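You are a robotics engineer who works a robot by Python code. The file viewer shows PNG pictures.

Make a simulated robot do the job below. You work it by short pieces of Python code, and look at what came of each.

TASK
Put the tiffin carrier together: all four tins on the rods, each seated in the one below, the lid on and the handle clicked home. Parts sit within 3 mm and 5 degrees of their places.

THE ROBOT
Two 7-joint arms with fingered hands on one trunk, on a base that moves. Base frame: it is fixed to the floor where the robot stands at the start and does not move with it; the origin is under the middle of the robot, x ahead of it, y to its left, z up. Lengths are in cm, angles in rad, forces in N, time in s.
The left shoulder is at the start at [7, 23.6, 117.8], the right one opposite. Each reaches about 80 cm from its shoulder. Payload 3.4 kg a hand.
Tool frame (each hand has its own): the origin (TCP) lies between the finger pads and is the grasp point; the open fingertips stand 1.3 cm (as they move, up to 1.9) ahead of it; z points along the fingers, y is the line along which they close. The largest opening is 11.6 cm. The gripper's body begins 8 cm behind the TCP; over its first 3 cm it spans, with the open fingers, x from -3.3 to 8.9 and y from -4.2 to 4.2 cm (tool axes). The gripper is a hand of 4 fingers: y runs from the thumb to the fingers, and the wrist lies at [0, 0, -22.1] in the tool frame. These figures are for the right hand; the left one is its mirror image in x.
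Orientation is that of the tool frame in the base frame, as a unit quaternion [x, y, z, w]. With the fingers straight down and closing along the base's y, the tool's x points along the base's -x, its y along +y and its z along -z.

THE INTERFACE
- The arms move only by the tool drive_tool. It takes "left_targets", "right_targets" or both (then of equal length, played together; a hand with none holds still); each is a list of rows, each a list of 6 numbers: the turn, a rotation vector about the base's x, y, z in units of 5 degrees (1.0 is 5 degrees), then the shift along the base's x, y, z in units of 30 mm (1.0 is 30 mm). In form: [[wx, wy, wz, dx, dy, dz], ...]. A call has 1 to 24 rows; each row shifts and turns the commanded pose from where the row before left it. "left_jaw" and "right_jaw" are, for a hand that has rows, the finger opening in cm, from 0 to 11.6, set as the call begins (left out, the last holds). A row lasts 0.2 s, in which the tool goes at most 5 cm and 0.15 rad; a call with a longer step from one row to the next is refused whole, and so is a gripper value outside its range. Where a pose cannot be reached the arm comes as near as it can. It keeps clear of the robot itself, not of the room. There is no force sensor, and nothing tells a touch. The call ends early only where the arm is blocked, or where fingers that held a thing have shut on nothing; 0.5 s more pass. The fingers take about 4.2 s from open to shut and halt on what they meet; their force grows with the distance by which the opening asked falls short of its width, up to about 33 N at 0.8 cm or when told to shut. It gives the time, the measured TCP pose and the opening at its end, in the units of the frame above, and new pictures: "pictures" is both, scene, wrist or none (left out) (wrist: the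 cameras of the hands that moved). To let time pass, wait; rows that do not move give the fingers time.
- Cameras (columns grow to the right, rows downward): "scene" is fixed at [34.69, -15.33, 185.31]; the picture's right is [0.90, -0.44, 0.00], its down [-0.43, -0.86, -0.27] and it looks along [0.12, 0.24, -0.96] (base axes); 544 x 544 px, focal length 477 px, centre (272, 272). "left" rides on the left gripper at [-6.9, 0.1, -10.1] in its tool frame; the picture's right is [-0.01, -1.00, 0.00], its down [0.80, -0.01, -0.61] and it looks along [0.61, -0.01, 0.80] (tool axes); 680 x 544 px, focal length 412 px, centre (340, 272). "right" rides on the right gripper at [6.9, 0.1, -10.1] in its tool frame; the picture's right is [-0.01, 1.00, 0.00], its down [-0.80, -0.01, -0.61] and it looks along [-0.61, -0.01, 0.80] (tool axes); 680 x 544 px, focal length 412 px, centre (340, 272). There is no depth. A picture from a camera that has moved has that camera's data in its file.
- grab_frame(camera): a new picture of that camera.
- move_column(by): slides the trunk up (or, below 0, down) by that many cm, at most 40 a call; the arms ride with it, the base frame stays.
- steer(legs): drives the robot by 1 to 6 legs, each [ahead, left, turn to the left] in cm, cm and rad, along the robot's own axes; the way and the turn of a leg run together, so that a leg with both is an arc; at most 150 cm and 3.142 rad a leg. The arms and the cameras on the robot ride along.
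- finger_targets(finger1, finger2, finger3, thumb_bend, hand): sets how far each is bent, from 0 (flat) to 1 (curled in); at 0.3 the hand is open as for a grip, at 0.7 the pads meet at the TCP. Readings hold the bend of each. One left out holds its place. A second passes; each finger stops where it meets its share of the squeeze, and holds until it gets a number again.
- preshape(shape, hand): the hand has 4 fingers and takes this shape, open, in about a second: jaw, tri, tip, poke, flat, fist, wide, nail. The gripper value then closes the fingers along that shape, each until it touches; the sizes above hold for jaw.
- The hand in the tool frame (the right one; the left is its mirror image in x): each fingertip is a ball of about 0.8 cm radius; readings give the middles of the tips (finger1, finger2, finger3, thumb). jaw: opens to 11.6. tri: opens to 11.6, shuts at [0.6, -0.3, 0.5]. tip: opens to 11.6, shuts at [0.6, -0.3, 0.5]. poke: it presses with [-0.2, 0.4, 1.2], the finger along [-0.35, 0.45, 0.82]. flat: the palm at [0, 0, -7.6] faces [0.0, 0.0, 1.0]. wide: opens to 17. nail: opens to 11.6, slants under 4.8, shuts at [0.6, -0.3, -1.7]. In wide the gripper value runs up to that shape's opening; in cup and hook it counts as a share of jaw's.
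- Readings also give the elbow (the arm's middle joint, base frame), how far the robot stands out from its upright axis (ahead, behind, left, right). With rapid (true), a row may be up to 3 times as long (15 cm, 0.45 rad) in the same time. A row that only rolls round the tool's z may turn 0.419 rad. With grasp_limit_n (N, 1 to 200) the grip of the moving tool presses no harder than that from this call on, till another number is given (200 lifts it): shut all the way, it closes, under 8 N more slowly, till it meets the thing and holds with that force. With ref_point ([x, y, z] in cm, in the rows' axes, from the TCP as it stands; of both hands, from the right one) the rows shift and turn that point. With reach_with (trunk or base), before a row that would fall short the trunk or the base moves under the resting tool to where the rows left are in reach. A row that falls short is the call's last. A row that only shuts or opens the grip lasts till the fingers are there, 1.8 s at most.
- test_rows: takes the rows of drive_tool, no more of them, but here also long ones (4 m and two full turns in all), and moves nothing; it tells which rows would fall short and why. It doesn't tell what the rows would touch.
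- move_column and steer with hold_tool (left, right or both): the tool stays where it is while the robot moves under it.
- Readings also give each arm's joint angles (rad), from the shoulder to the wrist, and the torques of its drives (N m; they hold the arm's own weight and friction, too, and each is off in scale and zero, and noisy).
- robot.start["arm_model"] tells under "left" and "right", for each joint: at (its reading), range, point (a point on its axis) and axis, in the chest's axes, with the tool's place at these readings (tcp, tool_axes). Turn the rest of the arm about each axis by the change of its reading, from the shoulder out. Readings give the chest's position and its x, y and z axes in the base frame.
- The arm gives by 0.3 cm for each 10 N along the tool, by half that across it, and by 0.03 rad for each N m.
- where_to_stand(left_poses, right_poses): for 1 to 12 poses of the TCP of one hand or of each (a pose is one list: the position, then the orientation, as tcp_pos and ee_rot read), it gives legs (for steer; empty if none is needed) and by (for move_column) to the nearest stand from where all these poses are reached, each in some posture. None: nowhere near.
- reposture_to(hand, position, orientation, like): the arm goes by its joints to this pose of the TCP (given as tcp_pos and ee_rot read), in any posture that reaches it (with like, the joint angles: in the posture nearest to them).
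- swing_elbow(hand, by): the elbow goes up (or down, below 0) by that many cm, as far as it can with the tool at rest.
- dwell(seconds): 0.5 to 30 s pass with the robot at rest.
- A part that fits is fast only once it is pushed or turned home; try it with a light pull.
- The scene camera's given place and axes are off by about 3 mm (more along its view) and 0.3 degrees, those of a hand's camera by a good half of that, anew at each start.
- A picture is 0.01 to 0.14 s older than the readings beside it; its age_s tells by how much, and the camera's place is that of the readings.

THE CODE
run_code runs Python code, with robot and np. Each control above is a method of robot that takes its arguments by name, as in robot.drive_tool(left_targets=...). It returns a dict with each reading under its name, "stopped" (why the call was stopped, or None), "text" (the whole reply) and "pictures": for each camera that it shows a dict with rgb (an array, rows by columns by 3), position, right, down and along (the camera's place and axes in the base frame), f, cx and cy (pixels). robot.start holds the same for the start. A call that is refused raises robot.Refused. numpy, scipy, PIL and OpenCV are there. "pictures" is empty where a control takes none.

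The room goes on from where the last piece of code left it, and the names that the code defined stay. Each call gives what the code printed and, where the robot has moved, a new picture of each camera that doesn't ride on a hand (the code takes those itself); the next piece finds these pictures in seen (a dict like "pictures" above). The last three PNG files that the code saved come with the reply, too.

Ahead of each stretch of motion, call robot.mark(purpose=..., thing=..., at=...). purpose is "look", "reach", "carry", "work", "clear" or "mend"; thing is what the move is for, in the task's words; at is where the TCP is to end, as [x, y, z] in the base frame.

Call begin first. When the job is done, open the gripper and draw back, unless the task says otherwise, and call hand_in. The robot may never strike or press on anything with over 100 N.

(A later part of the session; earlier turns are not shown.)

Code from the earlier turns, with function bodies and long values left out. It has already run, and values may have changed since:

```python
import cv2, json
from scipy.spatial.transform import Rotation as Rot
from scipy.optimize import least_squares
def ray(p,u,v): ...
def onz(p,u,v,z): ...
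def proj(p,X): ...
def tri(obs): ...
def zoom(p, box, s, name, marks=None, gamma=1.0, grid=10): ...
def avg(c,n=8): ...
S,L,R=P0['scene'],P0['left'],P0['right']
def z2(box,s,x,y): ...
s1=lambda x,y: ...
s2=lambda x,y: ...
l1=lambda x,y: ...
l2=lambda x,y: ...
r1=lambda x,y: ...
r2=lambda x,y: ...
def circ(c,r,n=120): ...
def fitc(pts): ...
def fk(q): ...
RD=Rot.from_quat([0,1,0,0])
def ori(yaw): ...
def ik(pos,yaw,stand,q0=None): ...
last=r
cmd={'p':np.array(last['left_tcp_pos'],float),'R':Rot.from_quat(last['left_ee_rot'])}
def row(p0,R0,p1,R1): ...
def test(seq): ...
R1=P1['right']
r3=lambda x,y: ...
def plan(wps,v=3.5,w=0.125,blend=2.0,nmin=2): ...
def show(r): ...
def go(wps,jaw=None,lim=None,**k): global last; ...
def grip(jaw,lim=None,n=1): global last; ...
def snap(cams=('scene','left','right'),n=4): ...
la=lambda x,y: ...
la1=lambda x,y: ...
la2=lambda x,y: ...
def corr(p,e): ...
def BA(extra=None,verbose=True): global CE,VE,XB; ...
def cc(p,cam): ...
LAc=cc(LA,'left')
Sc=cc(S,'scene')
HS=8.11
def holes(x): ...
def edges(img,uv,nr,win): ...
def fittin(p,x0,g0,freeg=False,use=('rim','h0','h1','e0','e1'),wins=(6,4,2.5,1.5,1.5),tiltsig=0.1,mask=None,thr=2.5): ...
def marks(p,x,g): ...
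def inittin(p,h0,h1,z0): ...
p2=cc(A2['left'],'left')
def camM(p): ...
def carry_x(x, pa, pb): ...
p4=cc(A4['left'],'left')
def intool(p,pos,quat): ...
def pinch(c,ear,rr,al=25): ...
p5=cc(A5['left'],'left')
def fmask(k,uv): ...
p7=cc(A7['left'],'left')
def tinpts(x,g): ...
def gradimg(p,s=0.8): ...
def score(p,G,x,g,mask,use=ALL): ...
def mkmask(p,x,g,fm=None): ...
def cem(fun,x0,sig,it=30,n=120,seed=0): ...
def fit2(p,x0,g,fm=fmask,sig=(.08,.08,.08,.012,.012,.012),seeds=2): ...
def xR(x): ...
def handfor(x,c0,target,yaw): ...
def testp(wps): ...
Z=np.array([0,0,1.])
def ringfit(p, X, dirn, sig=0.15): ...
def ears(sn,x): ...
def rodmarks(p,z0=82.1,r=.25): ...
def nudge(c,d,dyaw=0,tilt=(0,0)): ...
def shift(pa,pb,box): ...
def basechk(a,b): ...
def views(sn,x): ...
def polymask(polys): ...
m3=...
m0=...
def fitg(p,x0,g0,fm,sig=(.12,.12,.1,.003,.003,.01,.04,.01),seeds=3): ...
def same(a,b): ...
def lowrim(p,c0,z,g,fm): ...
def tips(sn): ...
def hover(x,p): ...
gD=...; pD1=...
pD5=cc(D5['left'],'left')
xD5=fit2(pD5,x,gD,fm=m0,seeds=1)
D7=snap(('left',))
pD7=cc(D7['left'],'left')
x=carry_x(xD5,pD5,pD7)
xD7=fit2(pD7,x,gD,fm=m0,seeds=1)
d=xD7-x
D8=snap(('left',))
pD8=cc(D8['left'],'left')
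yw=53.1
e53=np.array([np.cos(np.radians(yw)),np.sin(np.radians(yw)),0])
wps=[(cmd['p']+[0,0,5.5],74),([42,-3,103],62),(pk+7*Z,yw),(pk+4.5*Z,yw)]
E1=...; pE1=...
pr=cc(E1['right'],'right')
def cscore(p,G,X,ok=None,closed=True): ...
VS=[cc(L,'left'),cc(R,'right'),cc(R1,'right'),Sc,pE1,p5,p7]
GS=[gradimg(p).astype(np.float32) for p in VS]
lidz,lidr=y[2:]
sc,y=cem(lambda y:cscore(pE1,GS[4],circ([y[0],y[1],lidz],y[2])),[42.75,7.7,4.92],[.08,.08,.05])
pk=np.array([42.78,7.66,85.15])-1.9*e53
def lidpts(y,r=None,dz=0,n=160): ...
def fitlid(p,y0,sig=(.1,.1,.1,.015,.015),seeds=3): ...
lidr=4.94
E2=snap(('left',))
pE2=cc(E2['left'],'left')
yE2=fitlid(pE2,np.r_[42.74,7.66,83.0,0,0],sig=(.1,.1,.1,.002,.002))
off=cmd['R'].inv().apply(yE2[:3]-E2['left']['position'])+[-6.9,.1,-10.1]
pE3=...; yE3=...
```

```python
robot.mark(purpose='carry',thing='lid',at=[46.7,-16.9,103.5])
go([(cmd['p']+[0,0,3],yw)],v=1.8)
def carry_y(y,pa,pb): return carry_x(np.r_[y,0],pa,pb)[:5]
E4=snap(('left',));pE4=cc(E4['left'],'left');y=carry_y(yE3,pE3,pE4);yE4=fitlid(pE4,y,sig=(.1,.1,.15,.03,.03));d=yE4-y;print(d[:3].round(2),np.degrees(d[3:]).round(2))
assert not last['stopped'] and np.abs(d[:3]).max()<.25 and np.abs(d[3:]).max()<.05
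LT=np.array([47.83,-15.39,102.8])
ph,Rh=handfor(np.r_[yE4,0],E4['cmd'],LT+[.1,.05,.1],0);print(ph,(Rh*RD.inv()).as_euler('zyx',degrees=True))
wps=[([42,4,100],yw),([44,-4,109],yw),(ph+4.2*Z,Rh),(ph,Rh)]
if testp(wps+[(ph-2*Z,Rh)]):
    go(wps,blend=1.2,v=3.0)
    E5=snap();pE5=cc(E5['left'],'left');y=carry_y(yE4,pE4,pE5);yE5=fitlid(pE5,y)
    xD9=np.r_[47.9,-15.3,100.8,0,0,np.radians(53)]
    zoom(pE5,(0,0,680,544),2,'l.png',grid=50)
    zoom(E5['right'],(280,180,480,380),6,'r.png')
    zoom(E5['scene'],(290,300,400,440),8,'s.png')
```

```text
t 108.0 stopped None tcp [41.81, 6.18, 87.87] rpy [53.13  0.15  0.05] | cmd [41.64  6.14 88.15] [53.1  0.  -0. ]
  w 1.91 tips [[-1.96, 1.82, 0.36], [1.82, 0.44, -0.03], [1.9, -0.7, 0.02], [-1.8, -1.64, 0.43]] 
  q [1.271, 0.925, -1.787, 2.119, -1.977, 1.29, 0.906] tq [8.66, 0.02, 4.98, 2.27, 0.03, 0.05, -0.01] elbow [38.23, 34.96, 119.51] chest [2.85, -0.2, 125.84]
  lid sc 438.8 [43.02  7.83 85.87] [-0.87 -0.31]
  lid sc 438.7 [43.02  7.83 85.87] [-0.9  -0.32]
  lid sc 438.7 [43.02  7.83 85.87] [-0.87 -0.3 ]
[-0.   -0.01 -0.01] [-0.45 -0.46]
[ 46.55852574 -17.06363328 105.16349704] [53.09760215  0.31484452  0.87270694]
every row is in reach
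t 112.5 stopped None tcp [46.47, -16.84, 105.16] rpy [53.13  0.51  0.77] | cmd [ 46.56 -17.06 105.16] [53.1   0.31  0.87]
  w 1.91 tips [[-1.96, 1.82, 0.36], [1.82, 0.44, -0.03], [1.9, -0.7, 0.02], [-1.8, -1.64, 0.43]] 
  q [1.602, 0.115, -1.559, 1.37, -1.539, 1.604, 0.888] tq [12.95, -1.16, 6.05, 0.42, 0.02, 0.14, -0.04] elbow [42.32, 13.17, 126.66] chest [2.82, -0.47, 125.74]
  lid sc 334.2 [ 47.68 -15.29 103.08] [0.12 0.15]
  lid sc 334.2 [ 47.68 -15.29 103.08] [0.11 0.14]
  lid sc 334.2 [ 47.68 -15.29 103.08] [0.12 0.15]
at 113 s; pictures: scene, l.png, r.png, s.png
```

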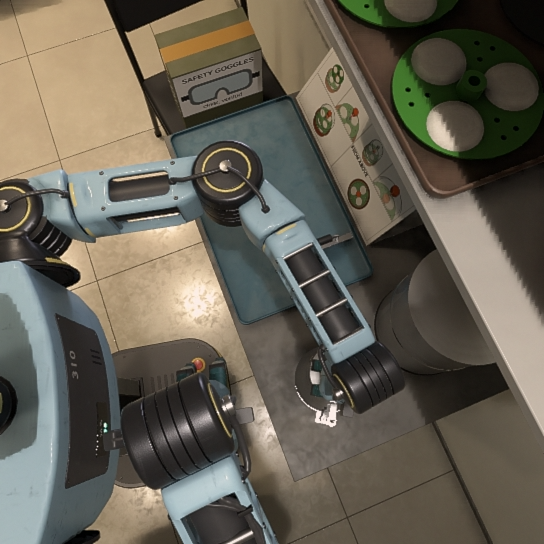

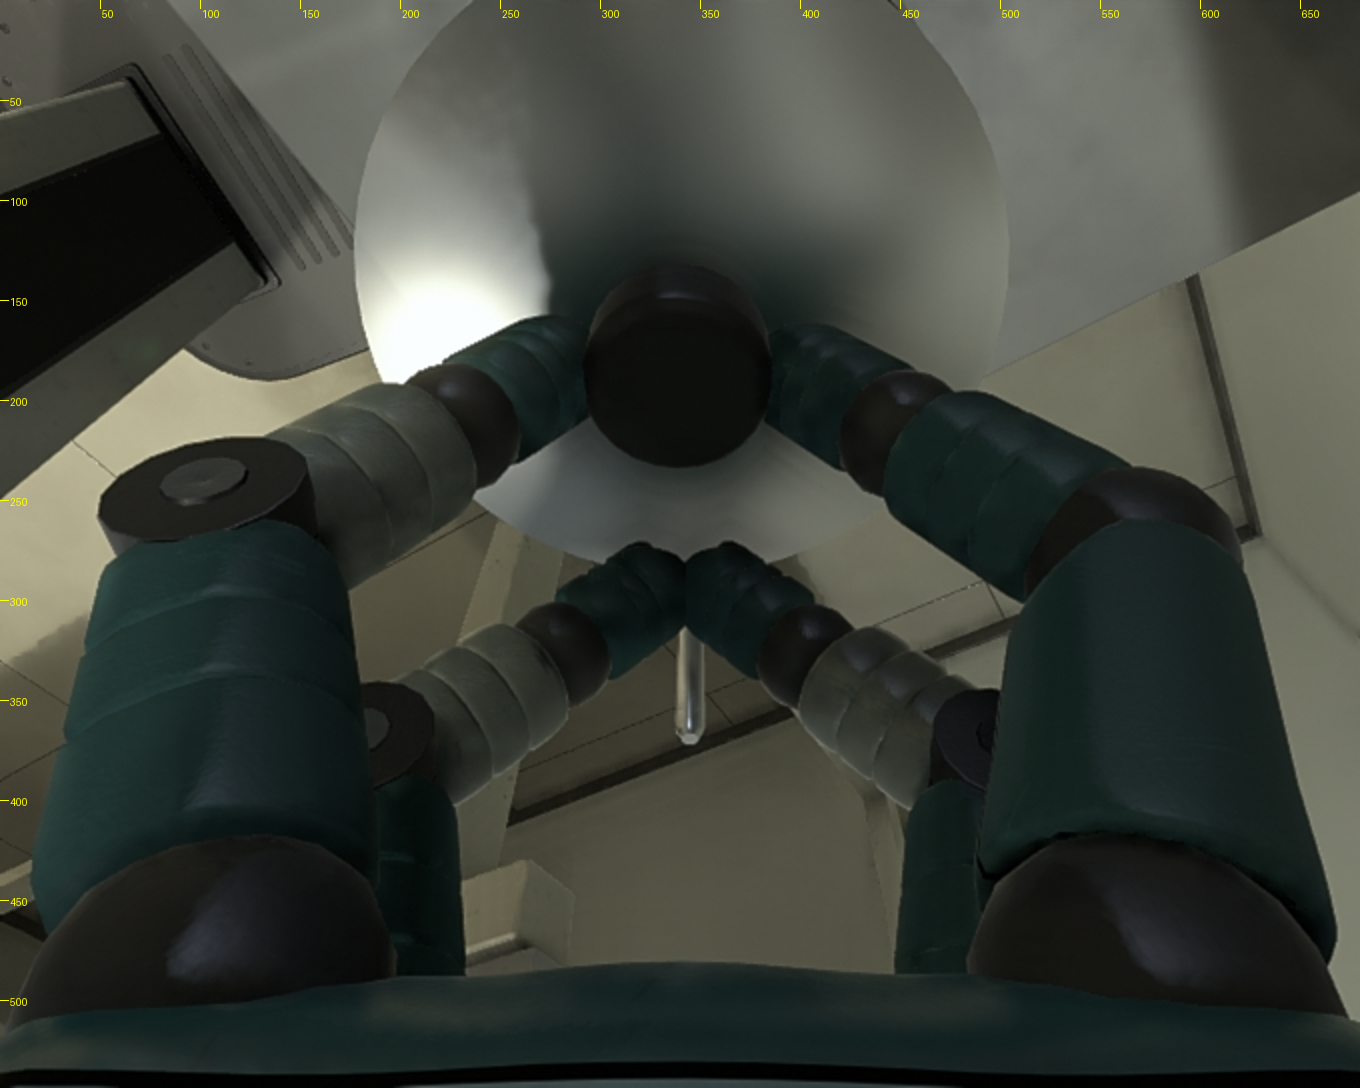

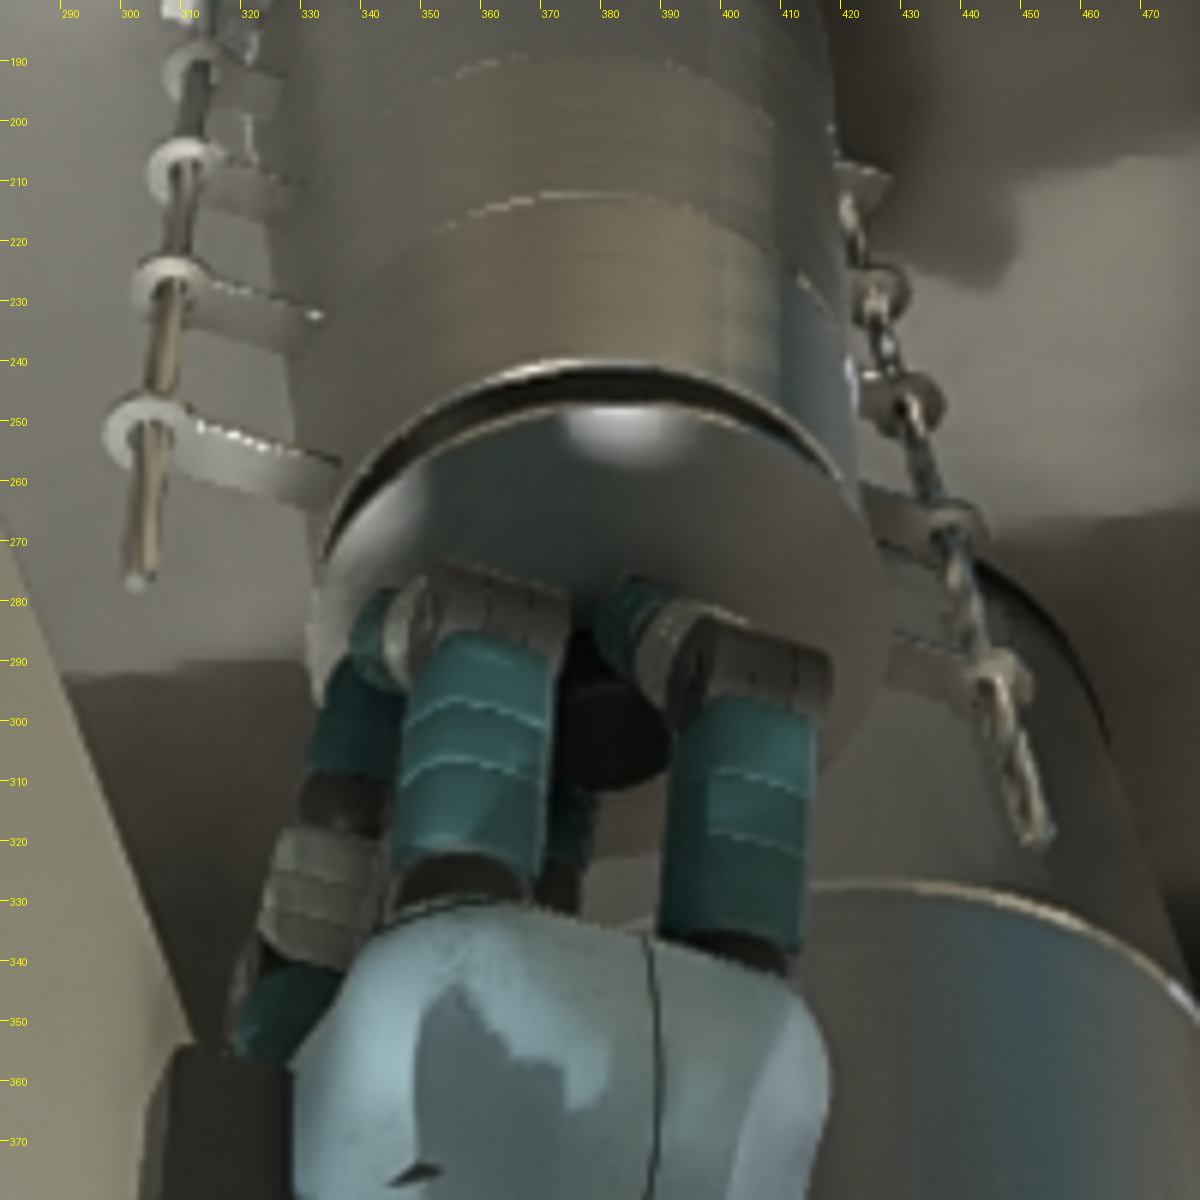

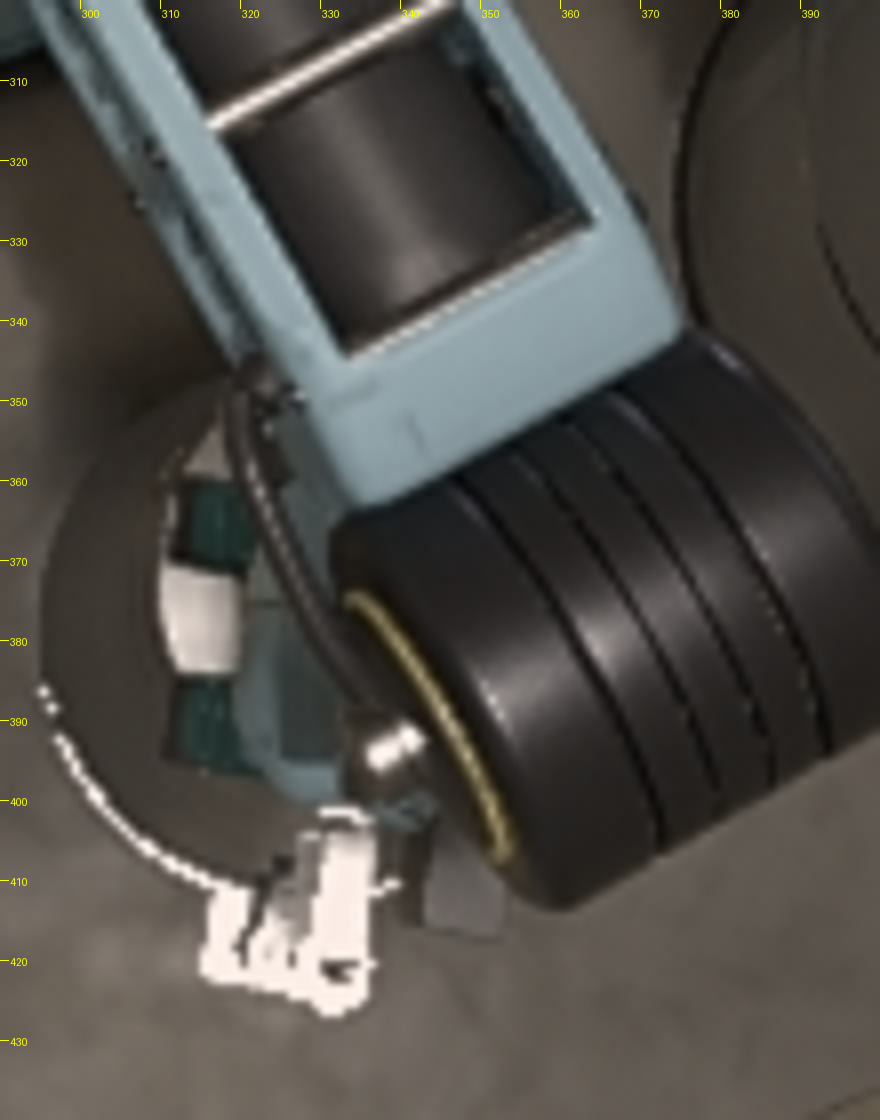

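```python
pr=cc(E5['right'],'right');G=gradimg(pr).astype(np.float32)
def arcfit(p,G,c0,z,r,sel):
    uv=proj(p,circ([*c0,z],r,200));ok=sel(uv)
    rs=[cem(lambda c:cscore(p,G,circ([*c,z],r,200),ok),c0,[.12,.12],seed=s,it=15) for s in range(3)]
    return [(round(s),c.round(2).tolist()) for s,c in rs]
print('rim',arcfit(pr,G,[47.82,-15.38],101.3,4.8,lambda uv:uv[:,1]<262))
print('rim in',arcfit(pr,G,[47.82,-15.38],101.3,4.65,lambda uv:uv[:,1]<262))
for z in (102.85,103.0): print('lid',z,arcfit(pr,G,[47.7,-15.3],z,lidr,lambda uv:(uv[:,1]<296)|((uv[:,0]>420)&(uv[:,1]<306))))
print('rodR right',onz(pr,302.5,277,104.57).round(2),'left',[onz(pE5,345.2,369.6,z).round(2) for z in (104.57,104.7)])
zoom(pE5,(320,305,370,380),12,'l.png');zoom(pr,(325,230,435,315),12,'r.png',marks=proj(pr,circ([47.7,-15.3,102.95],lidr)))
```

```text
rim [(524, [47.99, -15.48]), (524, [47.99, -15.48]), (524, [47.99, -15.48])]
rim in [(526, [47.83, -15.43]), (526, [47.83, -15.43]), (526, [47.83, -15.43])]
lid 102.85 [(618, [47.73, -15.37]), (618, [47.73, -15.37]), (618, [47.73, -15.37])]
lid 103.0 [(611, [47.63, -15.34]), (611, [47.63, -15.34]), (611, [47.63, -15.34])]
rodR right [ 43.03 -21.88 104.57] left [array([ 43.14, -21.83, 104.57]), array([ 43.23, -21.7 , 104.7 ])]
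at 113 s; pictures: l.png, r.png
```

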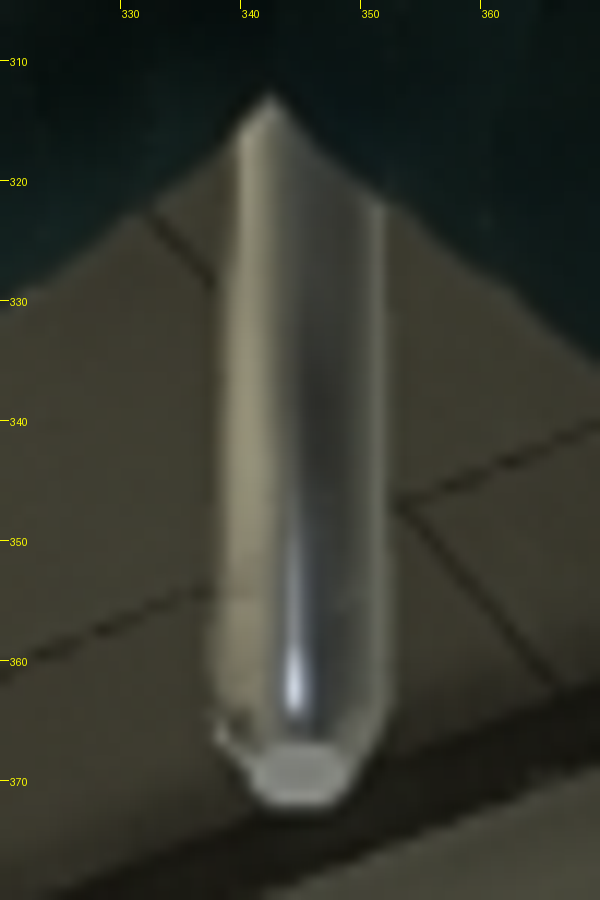

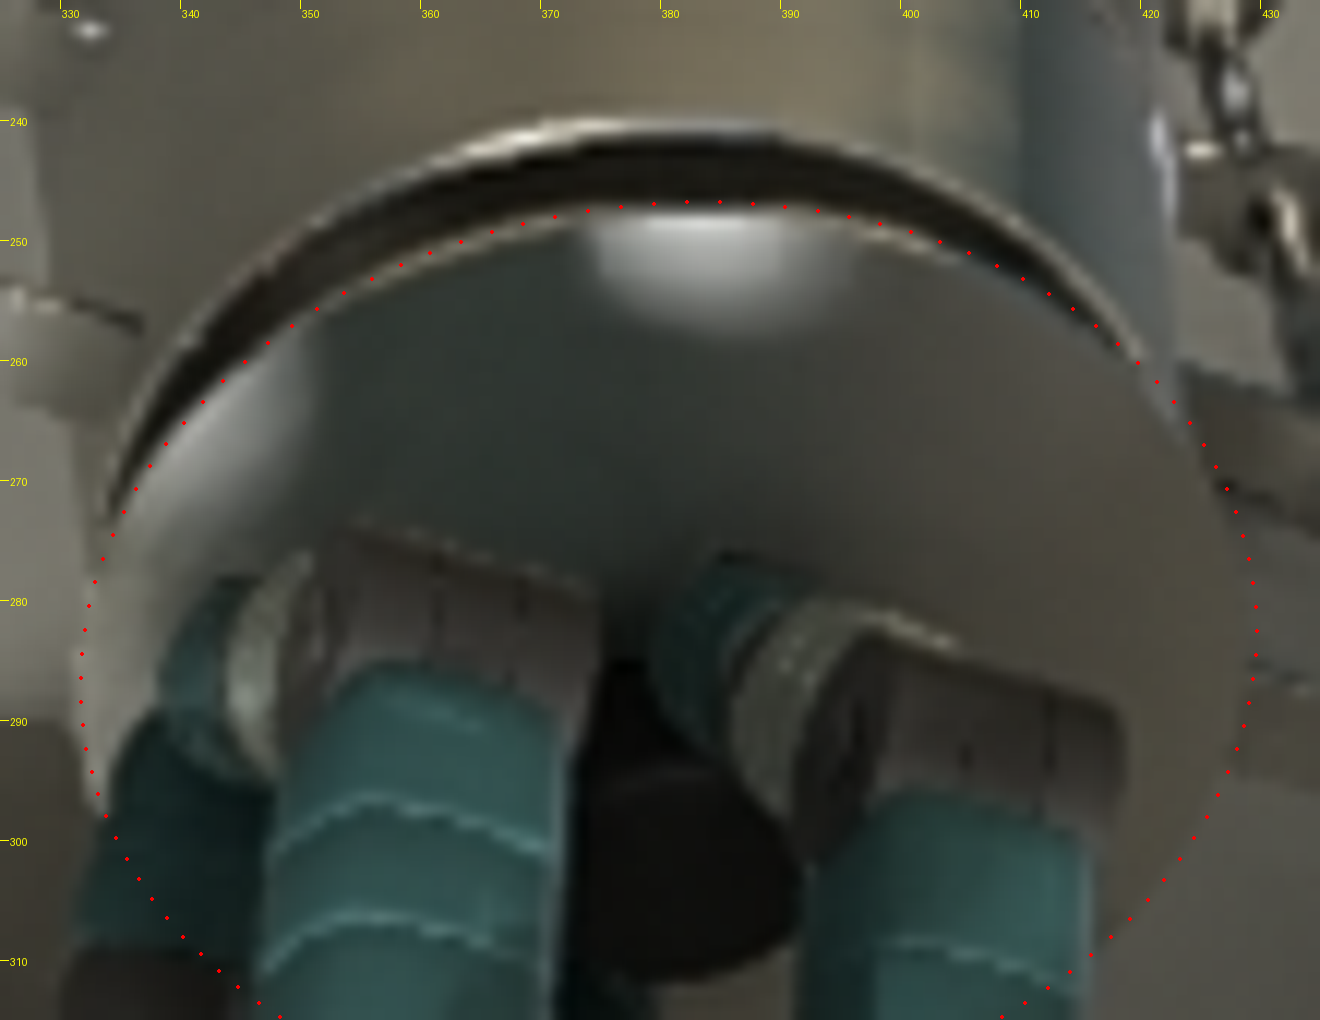

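```python
go([(cmd['p']+[.19,-.08,-.3],cmd['R']),(cmd['p']+[.19,-.08,-1.7],cmd['R'])],v=.4,blend=0)
E6=snap();pE6=cc(E6['left'],'left');y=carry_y(yE5,pE5,pE6);yE6=fitlid(pE6,y);d=yE6-y;print(d[:3].round(2),np.degrees(d[3:]).round(2))
zoom(pE6,(0,0,680,544),2,'l.png',grid=50)
zoom(E6['right'],(280,180,480,380),6,'r.png')
```

```text
t 114.1 stopped None tcp [46.89, -16.97, 103.5] rpy [53.13  0.56  0.87] | cmd [ 46.75 -17.14 103.46] [53.1   0.31  0.87]
  w 1.9 tips [[-1.96, 1.82, 0.36], [1.82, 0.44, -0.03], [1.9, -0.7, 0.02], [-1.8, -1.64, 0.43]] 
  q [1.576, 0.108, -1.58, 1.349, -1.559, 1.578, 0.876] tq [12.51, -1.48, 5.78, 0.52, -0.05, 0.01, 0.02] elbow [41.95, 13.19, 125.93] chest [2.83, -0.48, 125.74]
  lid sc 344.6 [ 47.92 -15.43 101.5 ] [ 0.41 -0.05]
  lid sc 344.6 [ 47.92 -15.43 101.5 ] [ 0.4  -0.05]
  lid sc 344.6 [ 47.92 -15.43 101.5 ] [ 0.39 -0.05]
[-0.01 -0.01  0.01] [ 0.23 -0.3 ]
at 114 s; pictures: scene, l.png, r.png
```

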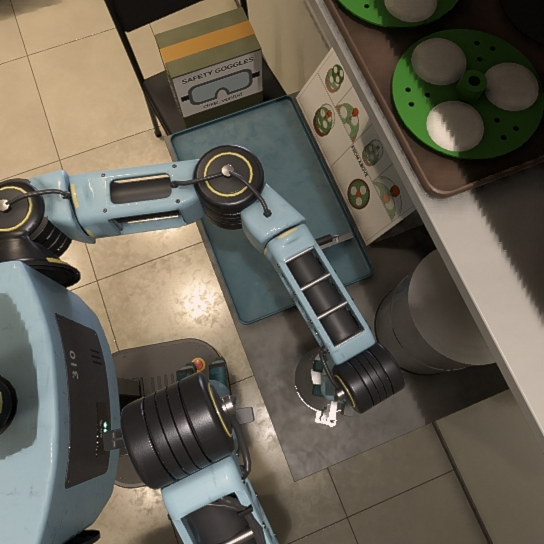

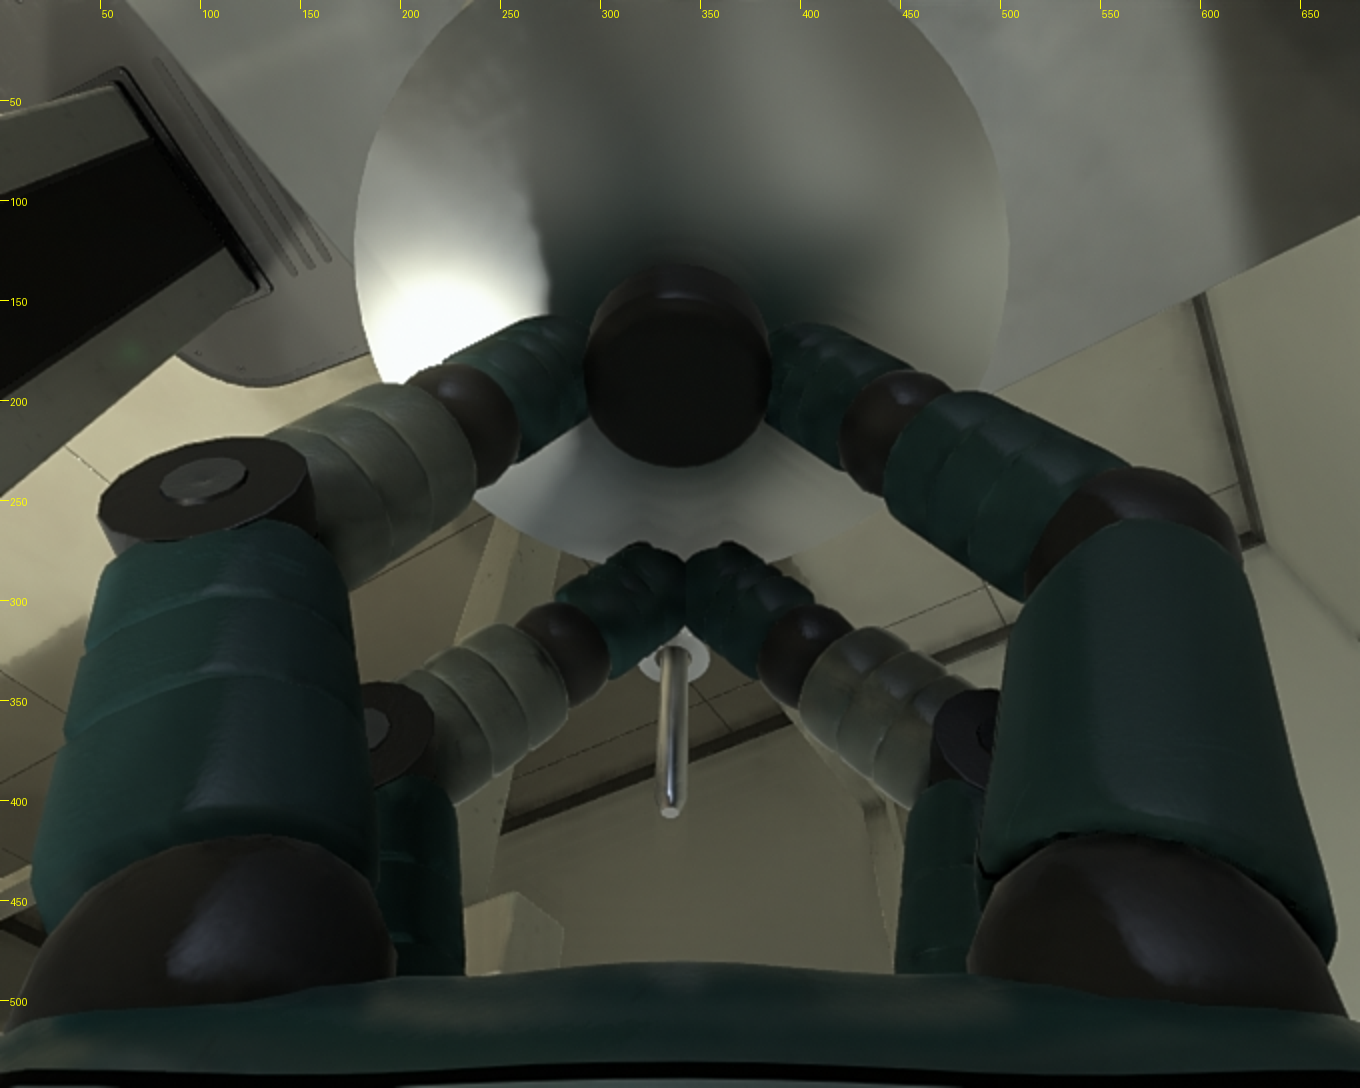

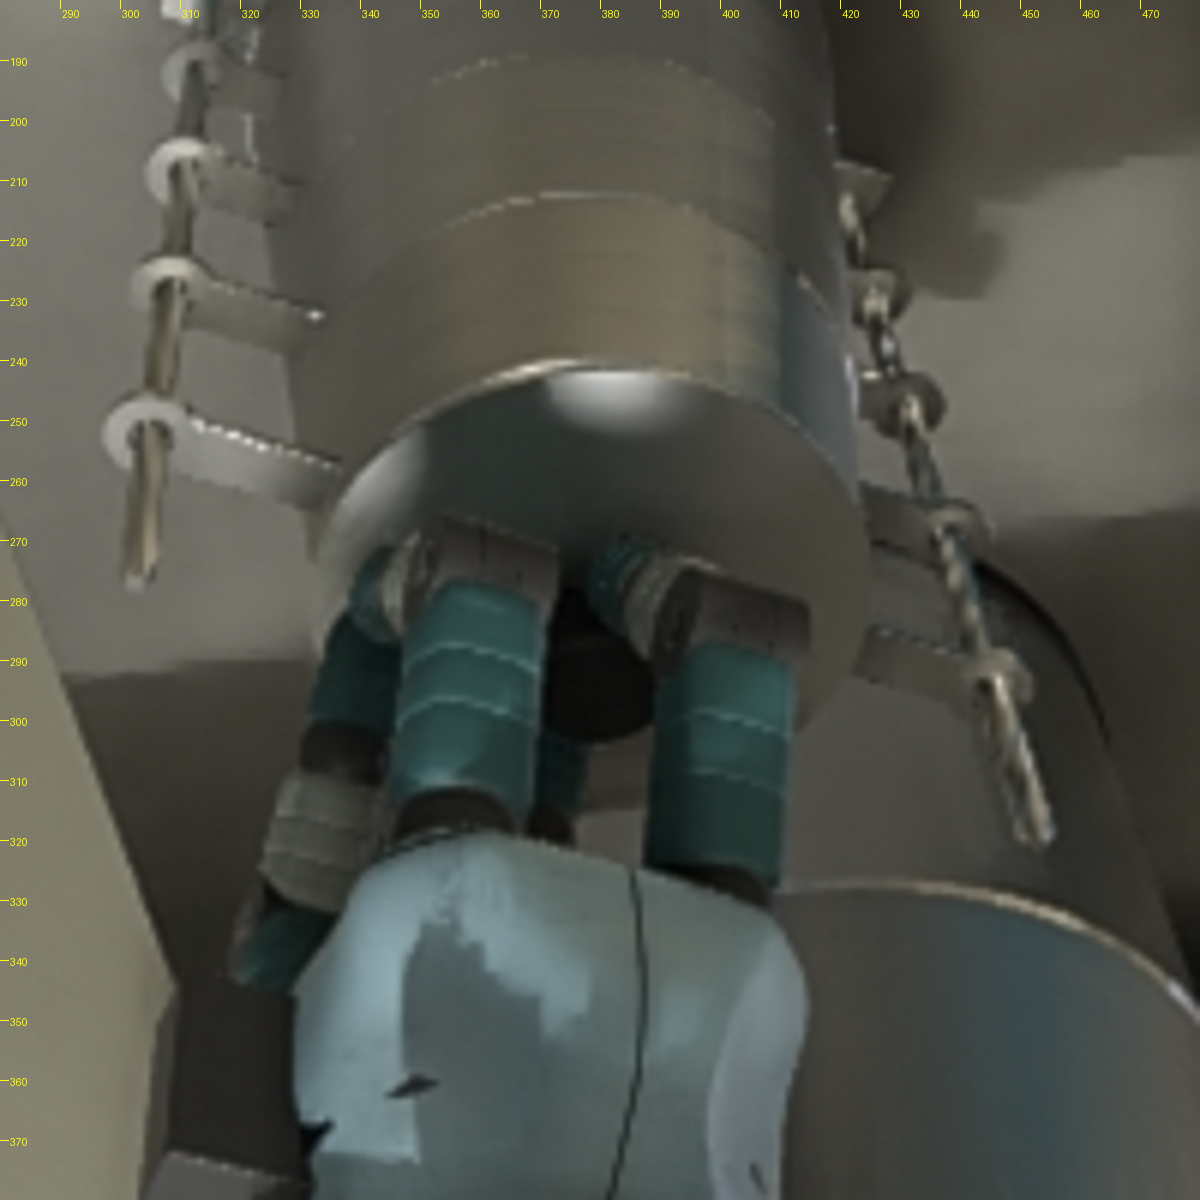

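```python
robot.mark(purpose='work',thing='lid',at=list(cmd['p']+[0,0,-.35]))
go([(cmd['p']+[0,0,-.35],cmd['R'])],v=.4)
E7=snap(('left','right'));pE7=cc(E7['left'],'left');y=carry_y(yE6,pE6,pE7);yE7=fitlid(pE7,y,seeds=1);d=yE7-y;print(d[:3].round(2),np.degrees(d[3:]).round(2))
print('lid moved in right cam',shift(E6['right'],E7['right'],(340,232,420,262)),'rod in left',shift(E6['left'],E7['left'],(320,385,350,420)))
assert np.abs(np.degrees(yE7[3:])).max()<1.5
robot.mark(purpose='clear',thing='lid',at=list(cmd['p']+[0,0,5]))
grip(4.0,n=1)
assert last['left_grip_width']>3.2
HC=np.array([58.94,10.88,0]);HY=-4.4
wps=[(cmd['p']+[0,0,5.5],53.1),([50,-3,108],30),([56,9,99],0),(HC+93.5*Z,HY)]
if testp(wps+[(HC+88*Z,HY)]):
    robot.mark(purpose='reach',thing='handle',at=list(HC+88.7*Z))
    go(wps,blend=1.2)
    H1=snap();pH1=cc(H1['left'],'left')
    zoom(pH1,(0,0,680,544),2,'l.png',grid=50)
    zoom(H1['right'],(280,120,480,340),6,'r.png')
    zoom(H1['scene'],(285,310,385,440),8,'s.png')
```

```text
t 114.9 stopped None tcp [46.8, -17.03, 103.33] rpy [52.97  0.26  0.77] | cmd [ 46.75 -17.14 103.11] [53.1   0.31  0.87]
  w 1.85 tips [[-1.96, 1.82, 0.36], [1.82, 0.44, -0.03], [1.92, -0.66, 0.08], [-1.84, -1.78, 0.37]] 
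  q [1.573, 0.105, -1.583, 1.347, -1.564, 1.574, 0.876] tq [10.49, -1.71, 4.15, 0.45, 0.05, -0.21, -0.01] elbow [42.18, 12.86, 125.84] chest [2.84, -0.32, 125.88]
  lid sc 340.2 [ 47.95 -15.33 101.28] [0.4  0.09]
[0.06 0.02 0.02] [-0.04  0.41]
lid moved in right cam (array([-0.6 , -0.91], dtype=float32), 0.93) rod in left (array([0.68, 4.47], dtype=float32), 0.84)
t 116.2 stopped None tcp [46.85, -17.07, 103.06] rpy [53.13  0.46  0.92] | cmd [ 46.75 -17.14 103.11] [53.1   0.31  0.87]
  w 4.1 tips [[-1.91, 2.81, 0.49], [1.91, 2.7, 0.33], [1.95, -2.8, 0.41], [-1.93, -2.93, 0.41]] 
  q [1.569, 0.105, -1.585, 1.347, -1.566, 1.571, 0.876] tq [12.65, -0.57, 5.76, 0.49, 0.0, 0.06, -0.01] elbow [42.2, 12.81, 125.71] chest [2.84, -0.51, 125.8]
every row is in reach
t 119.7 stopped None tcp [58.87, 11.19, 93.35] rpy [-4.13  0.11  0.12] | cmd [58.94 10.88 93.5 ] [-4.4  0.  -0. ]
  w 4.11 tips [[-1.91, 2.81, 0.49], [1.93, 2.83, 0.55], [1.88, -2.79, 0.39], [-1.93, -2.93, 0.41]] 
  q [1.398, 0.892, -1.642, 1.571, -1.686, 1.365, -0.672] tq [11.51, -0.07, 6.13, 0.68, 0.02, 0.07, -0.03] elbow [39.4, 33.99, 122.29] chest [2.81, -0.3, 125.7]
at 120 s; pictures: scene, l.png, r.png, s.png
```

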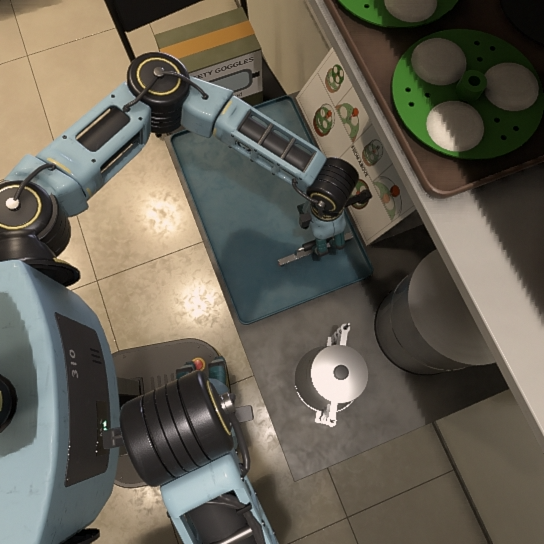

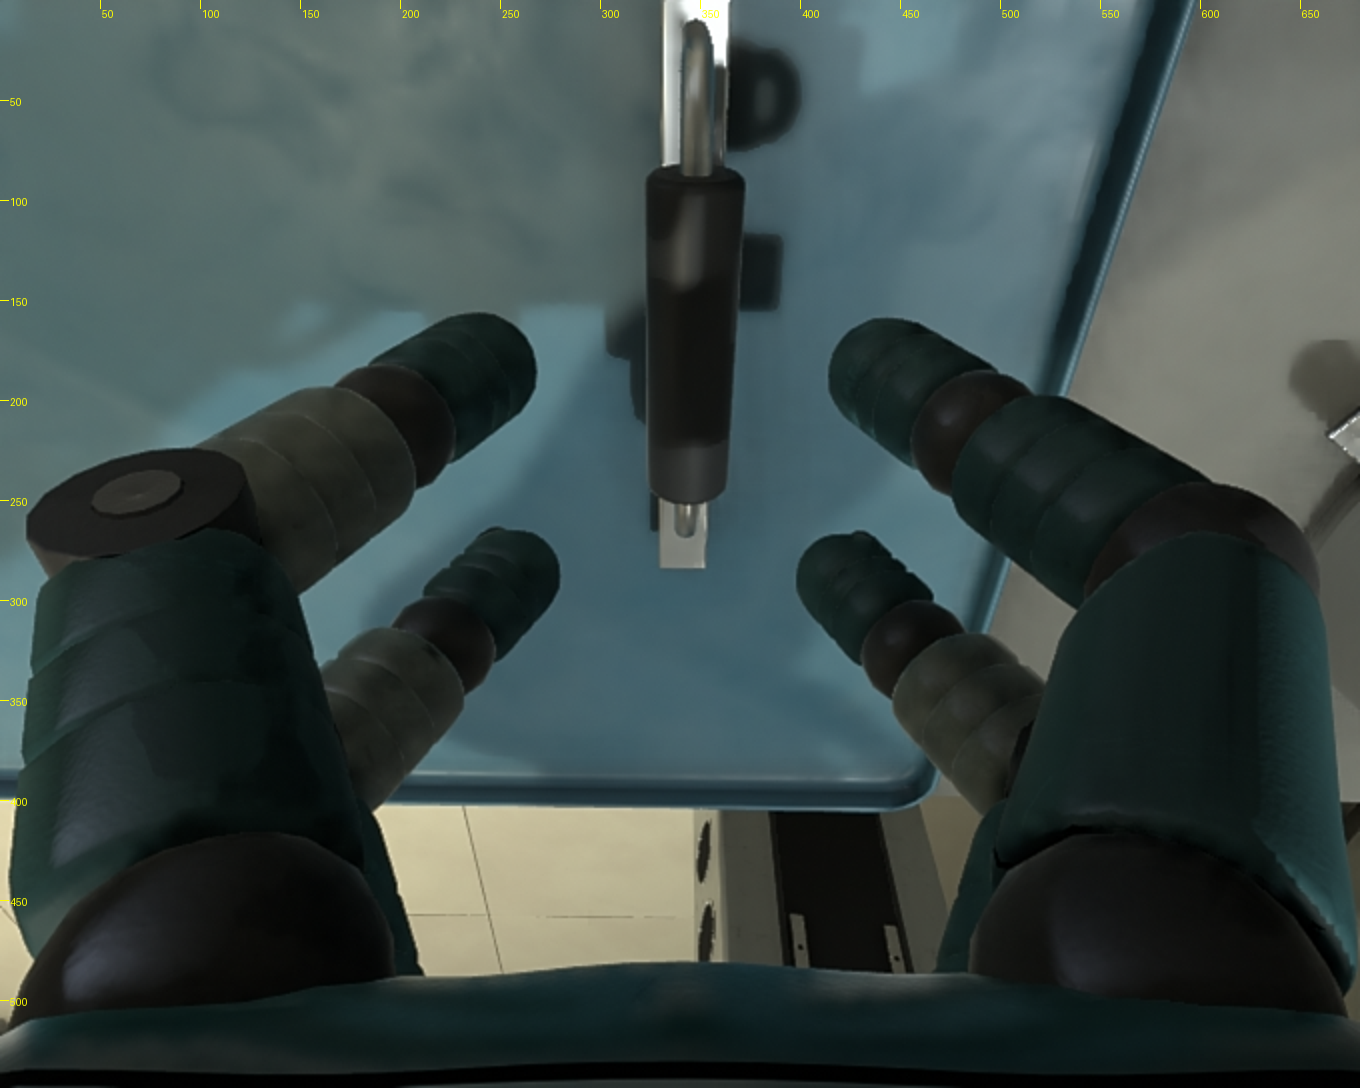

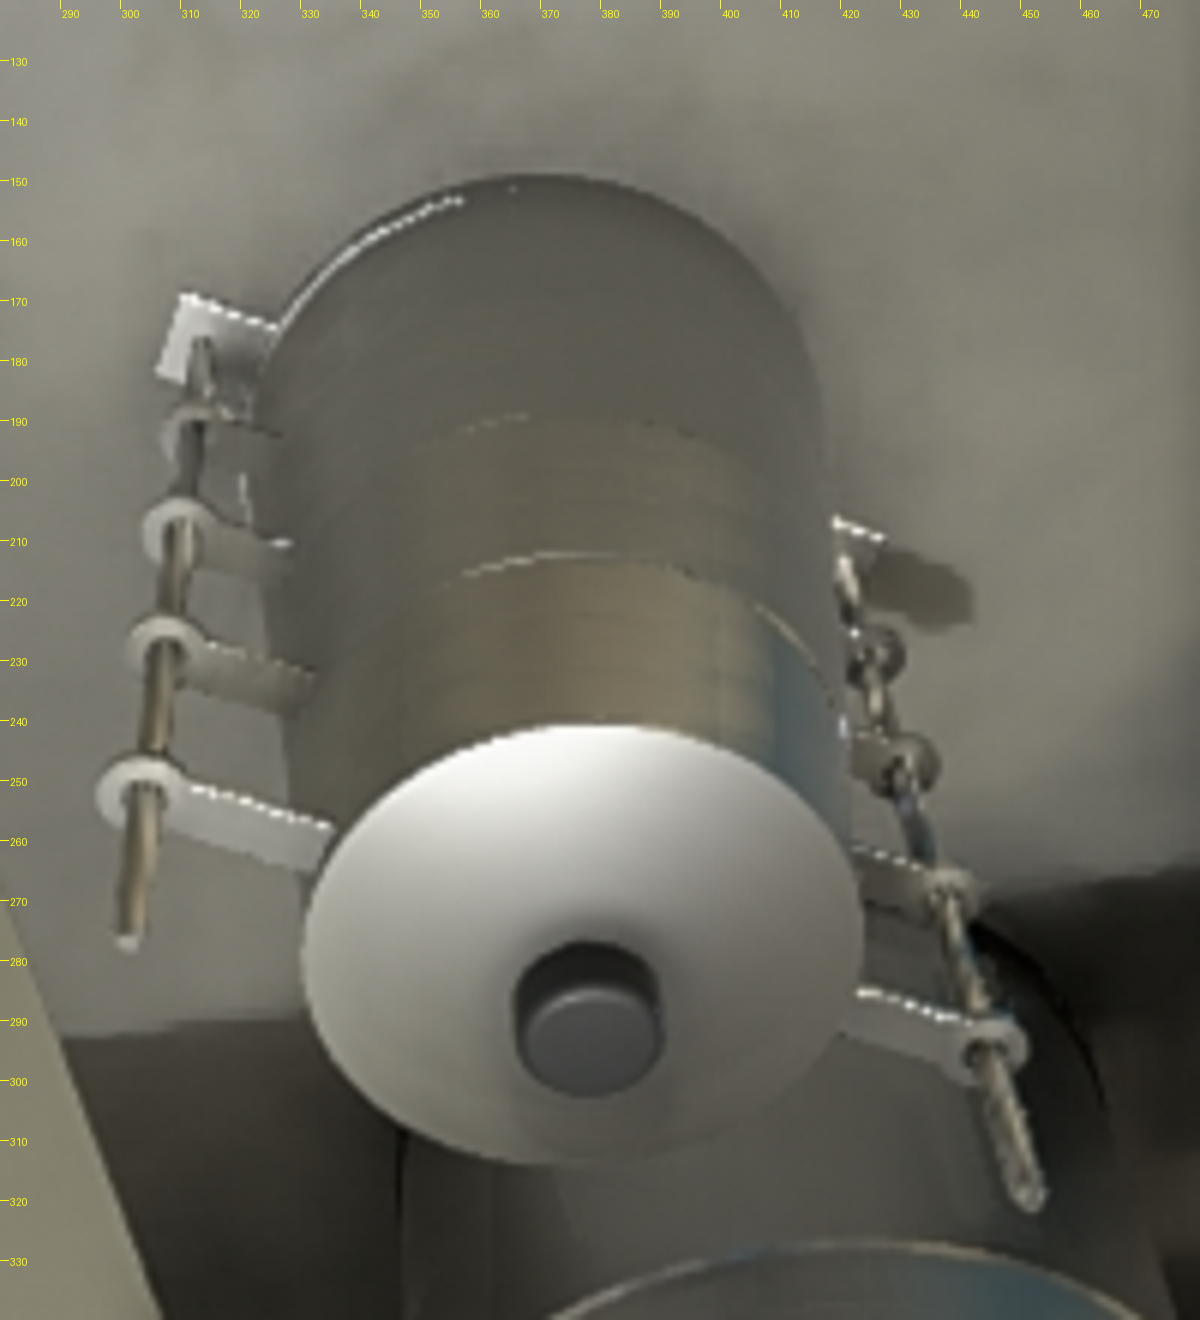

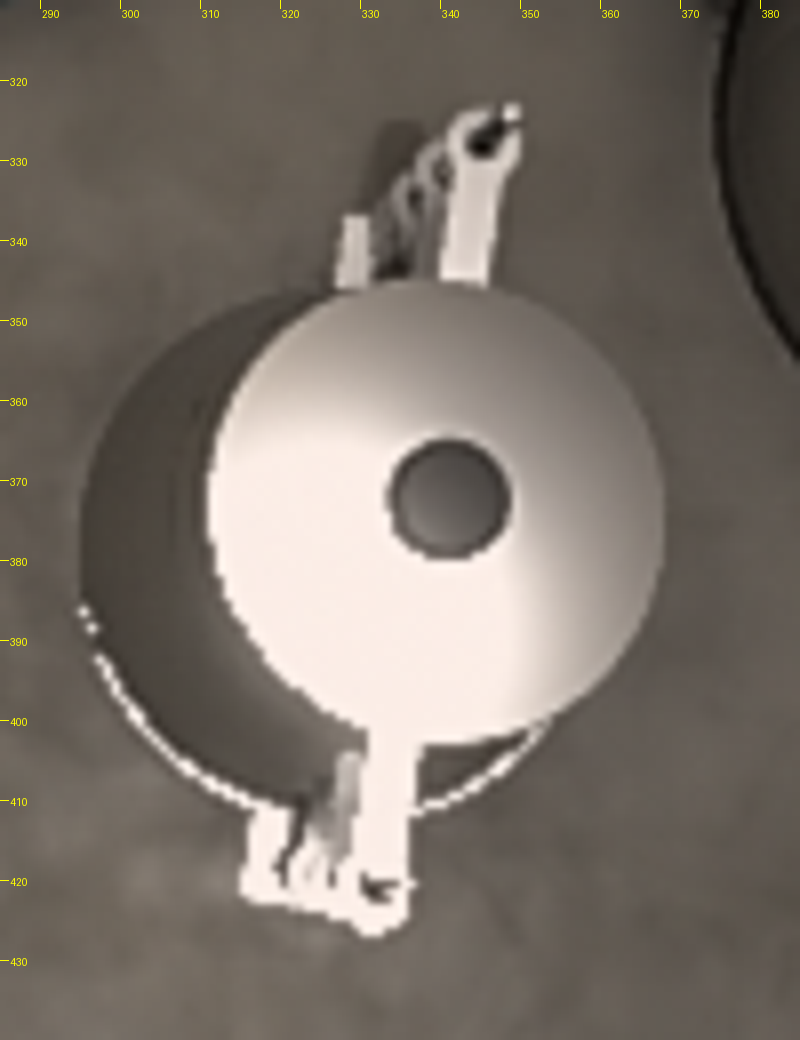

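```python
pr=cc(H1['right'],'right');ps=cc(H1['scene'],'scene');Gr,Gs=[gradimg(p).astype(np.float32) for p in (pr,ps)]
sc,yL=cem(lambda y:cscore(pr,Gr,lidpts(y))+cscore(ps,Gs,lidpts(y)),[47.83,-15.4,101.45,0,0],[.08,.08,.1,.01,.01]);print('lid',yL[:3].round(2),np.degrees(yL[3:]).round(2))
def seg(a,b,n): return np.linspace(a,b,n)
def hparts(p,x,g):
    hb,rb,lb,sd,sr,hl,hw=g
    Rm=xR(x);c=Rm.inv().apply(p['position']-x[:3]);P_={}
    for s_,nm in ((1,'p'),(-1,'m')):
        P_['long'+nm]=seg([-hl+.1,s_*hw,0],[hl-.1,s_*hw,0],80);P_['end'+nm]=seg([s_*hl,-hw+.1,0],[s_*hl,hw-.1,0],16)
        v=np.array([c[1],c[2]-hb]);a=np.arctan2(v[1],v[0])+s_*np.arccos(rb/np.linalg.norm(v))
        P_['bar'+nm]=seg([-lb+.15,rb*np.cos(a),hb+rb*np.sin(a)],[lb-.15,rb*np.cos(a),hb+rb*np.sin(a)],40)
        a0=np.arctan2(v[1],v[0])+(np.pi if s_*c[0]>lb else 0);t=a0+np.linspace(-1.3,1.3,20)
        P_['cap'+nm]=np.c_[np.full(20,s_*lb),(rb-.03)*np.cos(t),hb+(rb-.03)*np.sin(t)]
        v=c[:2]-[s_*HS,0];t=np.arctan2(v[1],v[0])+np.linspace(-1.5,1.5,24)
        P_['sock'+nm]=np.c_[s_*HS+sr*np.cos(t),sr*np.sin(t),np.full(24,-sd)]
    return {k:Rm.apply(v)+x[:3] for k,v in P_.items()}
def hscore(p,G,x,g,M=None):
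    t=0
    for k,X in hparts(p,x,g).items():
        if M is None: t+=cscore(p,G,X)
        elif k in M: t+=cscore(p,G,X,M[k])
    return t
def hmarks(p,x,g): return np.concatenate([proj(p,v)[::2] for v in hparts(p,x,g).values()])
print('bar ends',tri([(LAc,311.5,436),(pD1,251,377),(cc(R,'right'),475.5,302),(Sc,303.3,247.7)]),tri([(pD1,375.5,397),(pH1,348,90),(Sc,331.5,237.6)]))
```

```text
lid [ 47.91 -15.47 101.37] [-0.05  0.62]
bar ends (array([55.66714879, 11.17121319, 87.99899348]), [array([-0.1, -0.1]), array([0.5, 0.4]), array([ 0.6, -0.1]), array([0.1, 0.2])]) (array([62.15805527, 10.66602325, 87.96074371]), [array([-1.8,  0.7]), array([ 0.8, -4.2]), array([-0.3, -0.2])])
at 120 s; pictures: none, as the robot has not moved
```

```python
VS=[LAc,pD1,cc(R,'right'),pH1,cc(L,'left'),Sc,p2,p4];GS=[gradimg(p).astype(np.float32) for p in VS]
xH=np.r_[58.94,10.9,84.15,0,0,np.radians(-4.4)];gH=np.array([3.85,.9,3.28,1.95,.68,8.8,.7])
offs=np.zeros((len(VS),3))
for it in range(3):
    for i,(p,G) in enumerate(zip(VS,GS)):
        offs[i]=cem(lambda o:hscore(p,G,xH+np.r_[o,0,0,0],gH)-1.5*((o/.08)**2).sum(),offs[i],[.07]*3,it=10,n=60,seed=it)[1]
    def f(y): return sum(hscore(p,G,np.r_[xH[:3]+o,0,0,y[0]],y[1:]) for p,G,o in zip(VS,GS,offs))
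    sc,y=cem(f,np.r_[xH[5],gH],[.002,.05,.03,.04,.08,.03,.04,.02],it=12,n=72,seed=it);xH[5]=y[0];gH=y[1:]
    m=offs.mean(0);xH[:3]+=m;offs-=m
    print(round(sc),xH[:3].round(2),np.degrees(xH[5]).round(2),gH.round(2))
print(offs.round(2))
zoom(LAc,(230,320,440,490),6,'l0.png',marks=hmarks(LAc,xH+np.r_[offs[0],0,0,0],gH))
zoom(pH1,(280,0,420,300),5,'l.png',marks=hmarks(pH1,xH+np.r_[offs[3],0,0,0],gH))
zoom(pD1,(150,260,450,430),5,'l2.png',marks=hmarks(pD1,xH+np.r_[offs[1],0,0,0],gH),gamma=.7)
```

```text
11368 [58.91 10.92 84.12] -4.59 [3.86 0.88 3.27 1.73 0.72 8.82 0.7 ]
11508 [58.91 10.93 84.11] -4.62 [3.87 0.87 3.26 1.73 0.71 8.82 0.71]
11517 [58.91 10.92 84.12] -4.62 [3.87 0.87 3.26 1.73 0.71 8.82 0.71]
[[-0.01  0.01  0.02]
 [-0.07 -0.01 -0.02]
 [-0.01 -0.01 -0.07]
 [-0.08  0.03 -0.07]
 [ 0.02 -0.05 -0.04]
 [ 0.03 -0.05  0.01]
 [ 0.07 -0.05  0.05]
 [ 0.05  0.12  0.12]]
at 120 s; pictures: l0.png, l.png, l2.png
```

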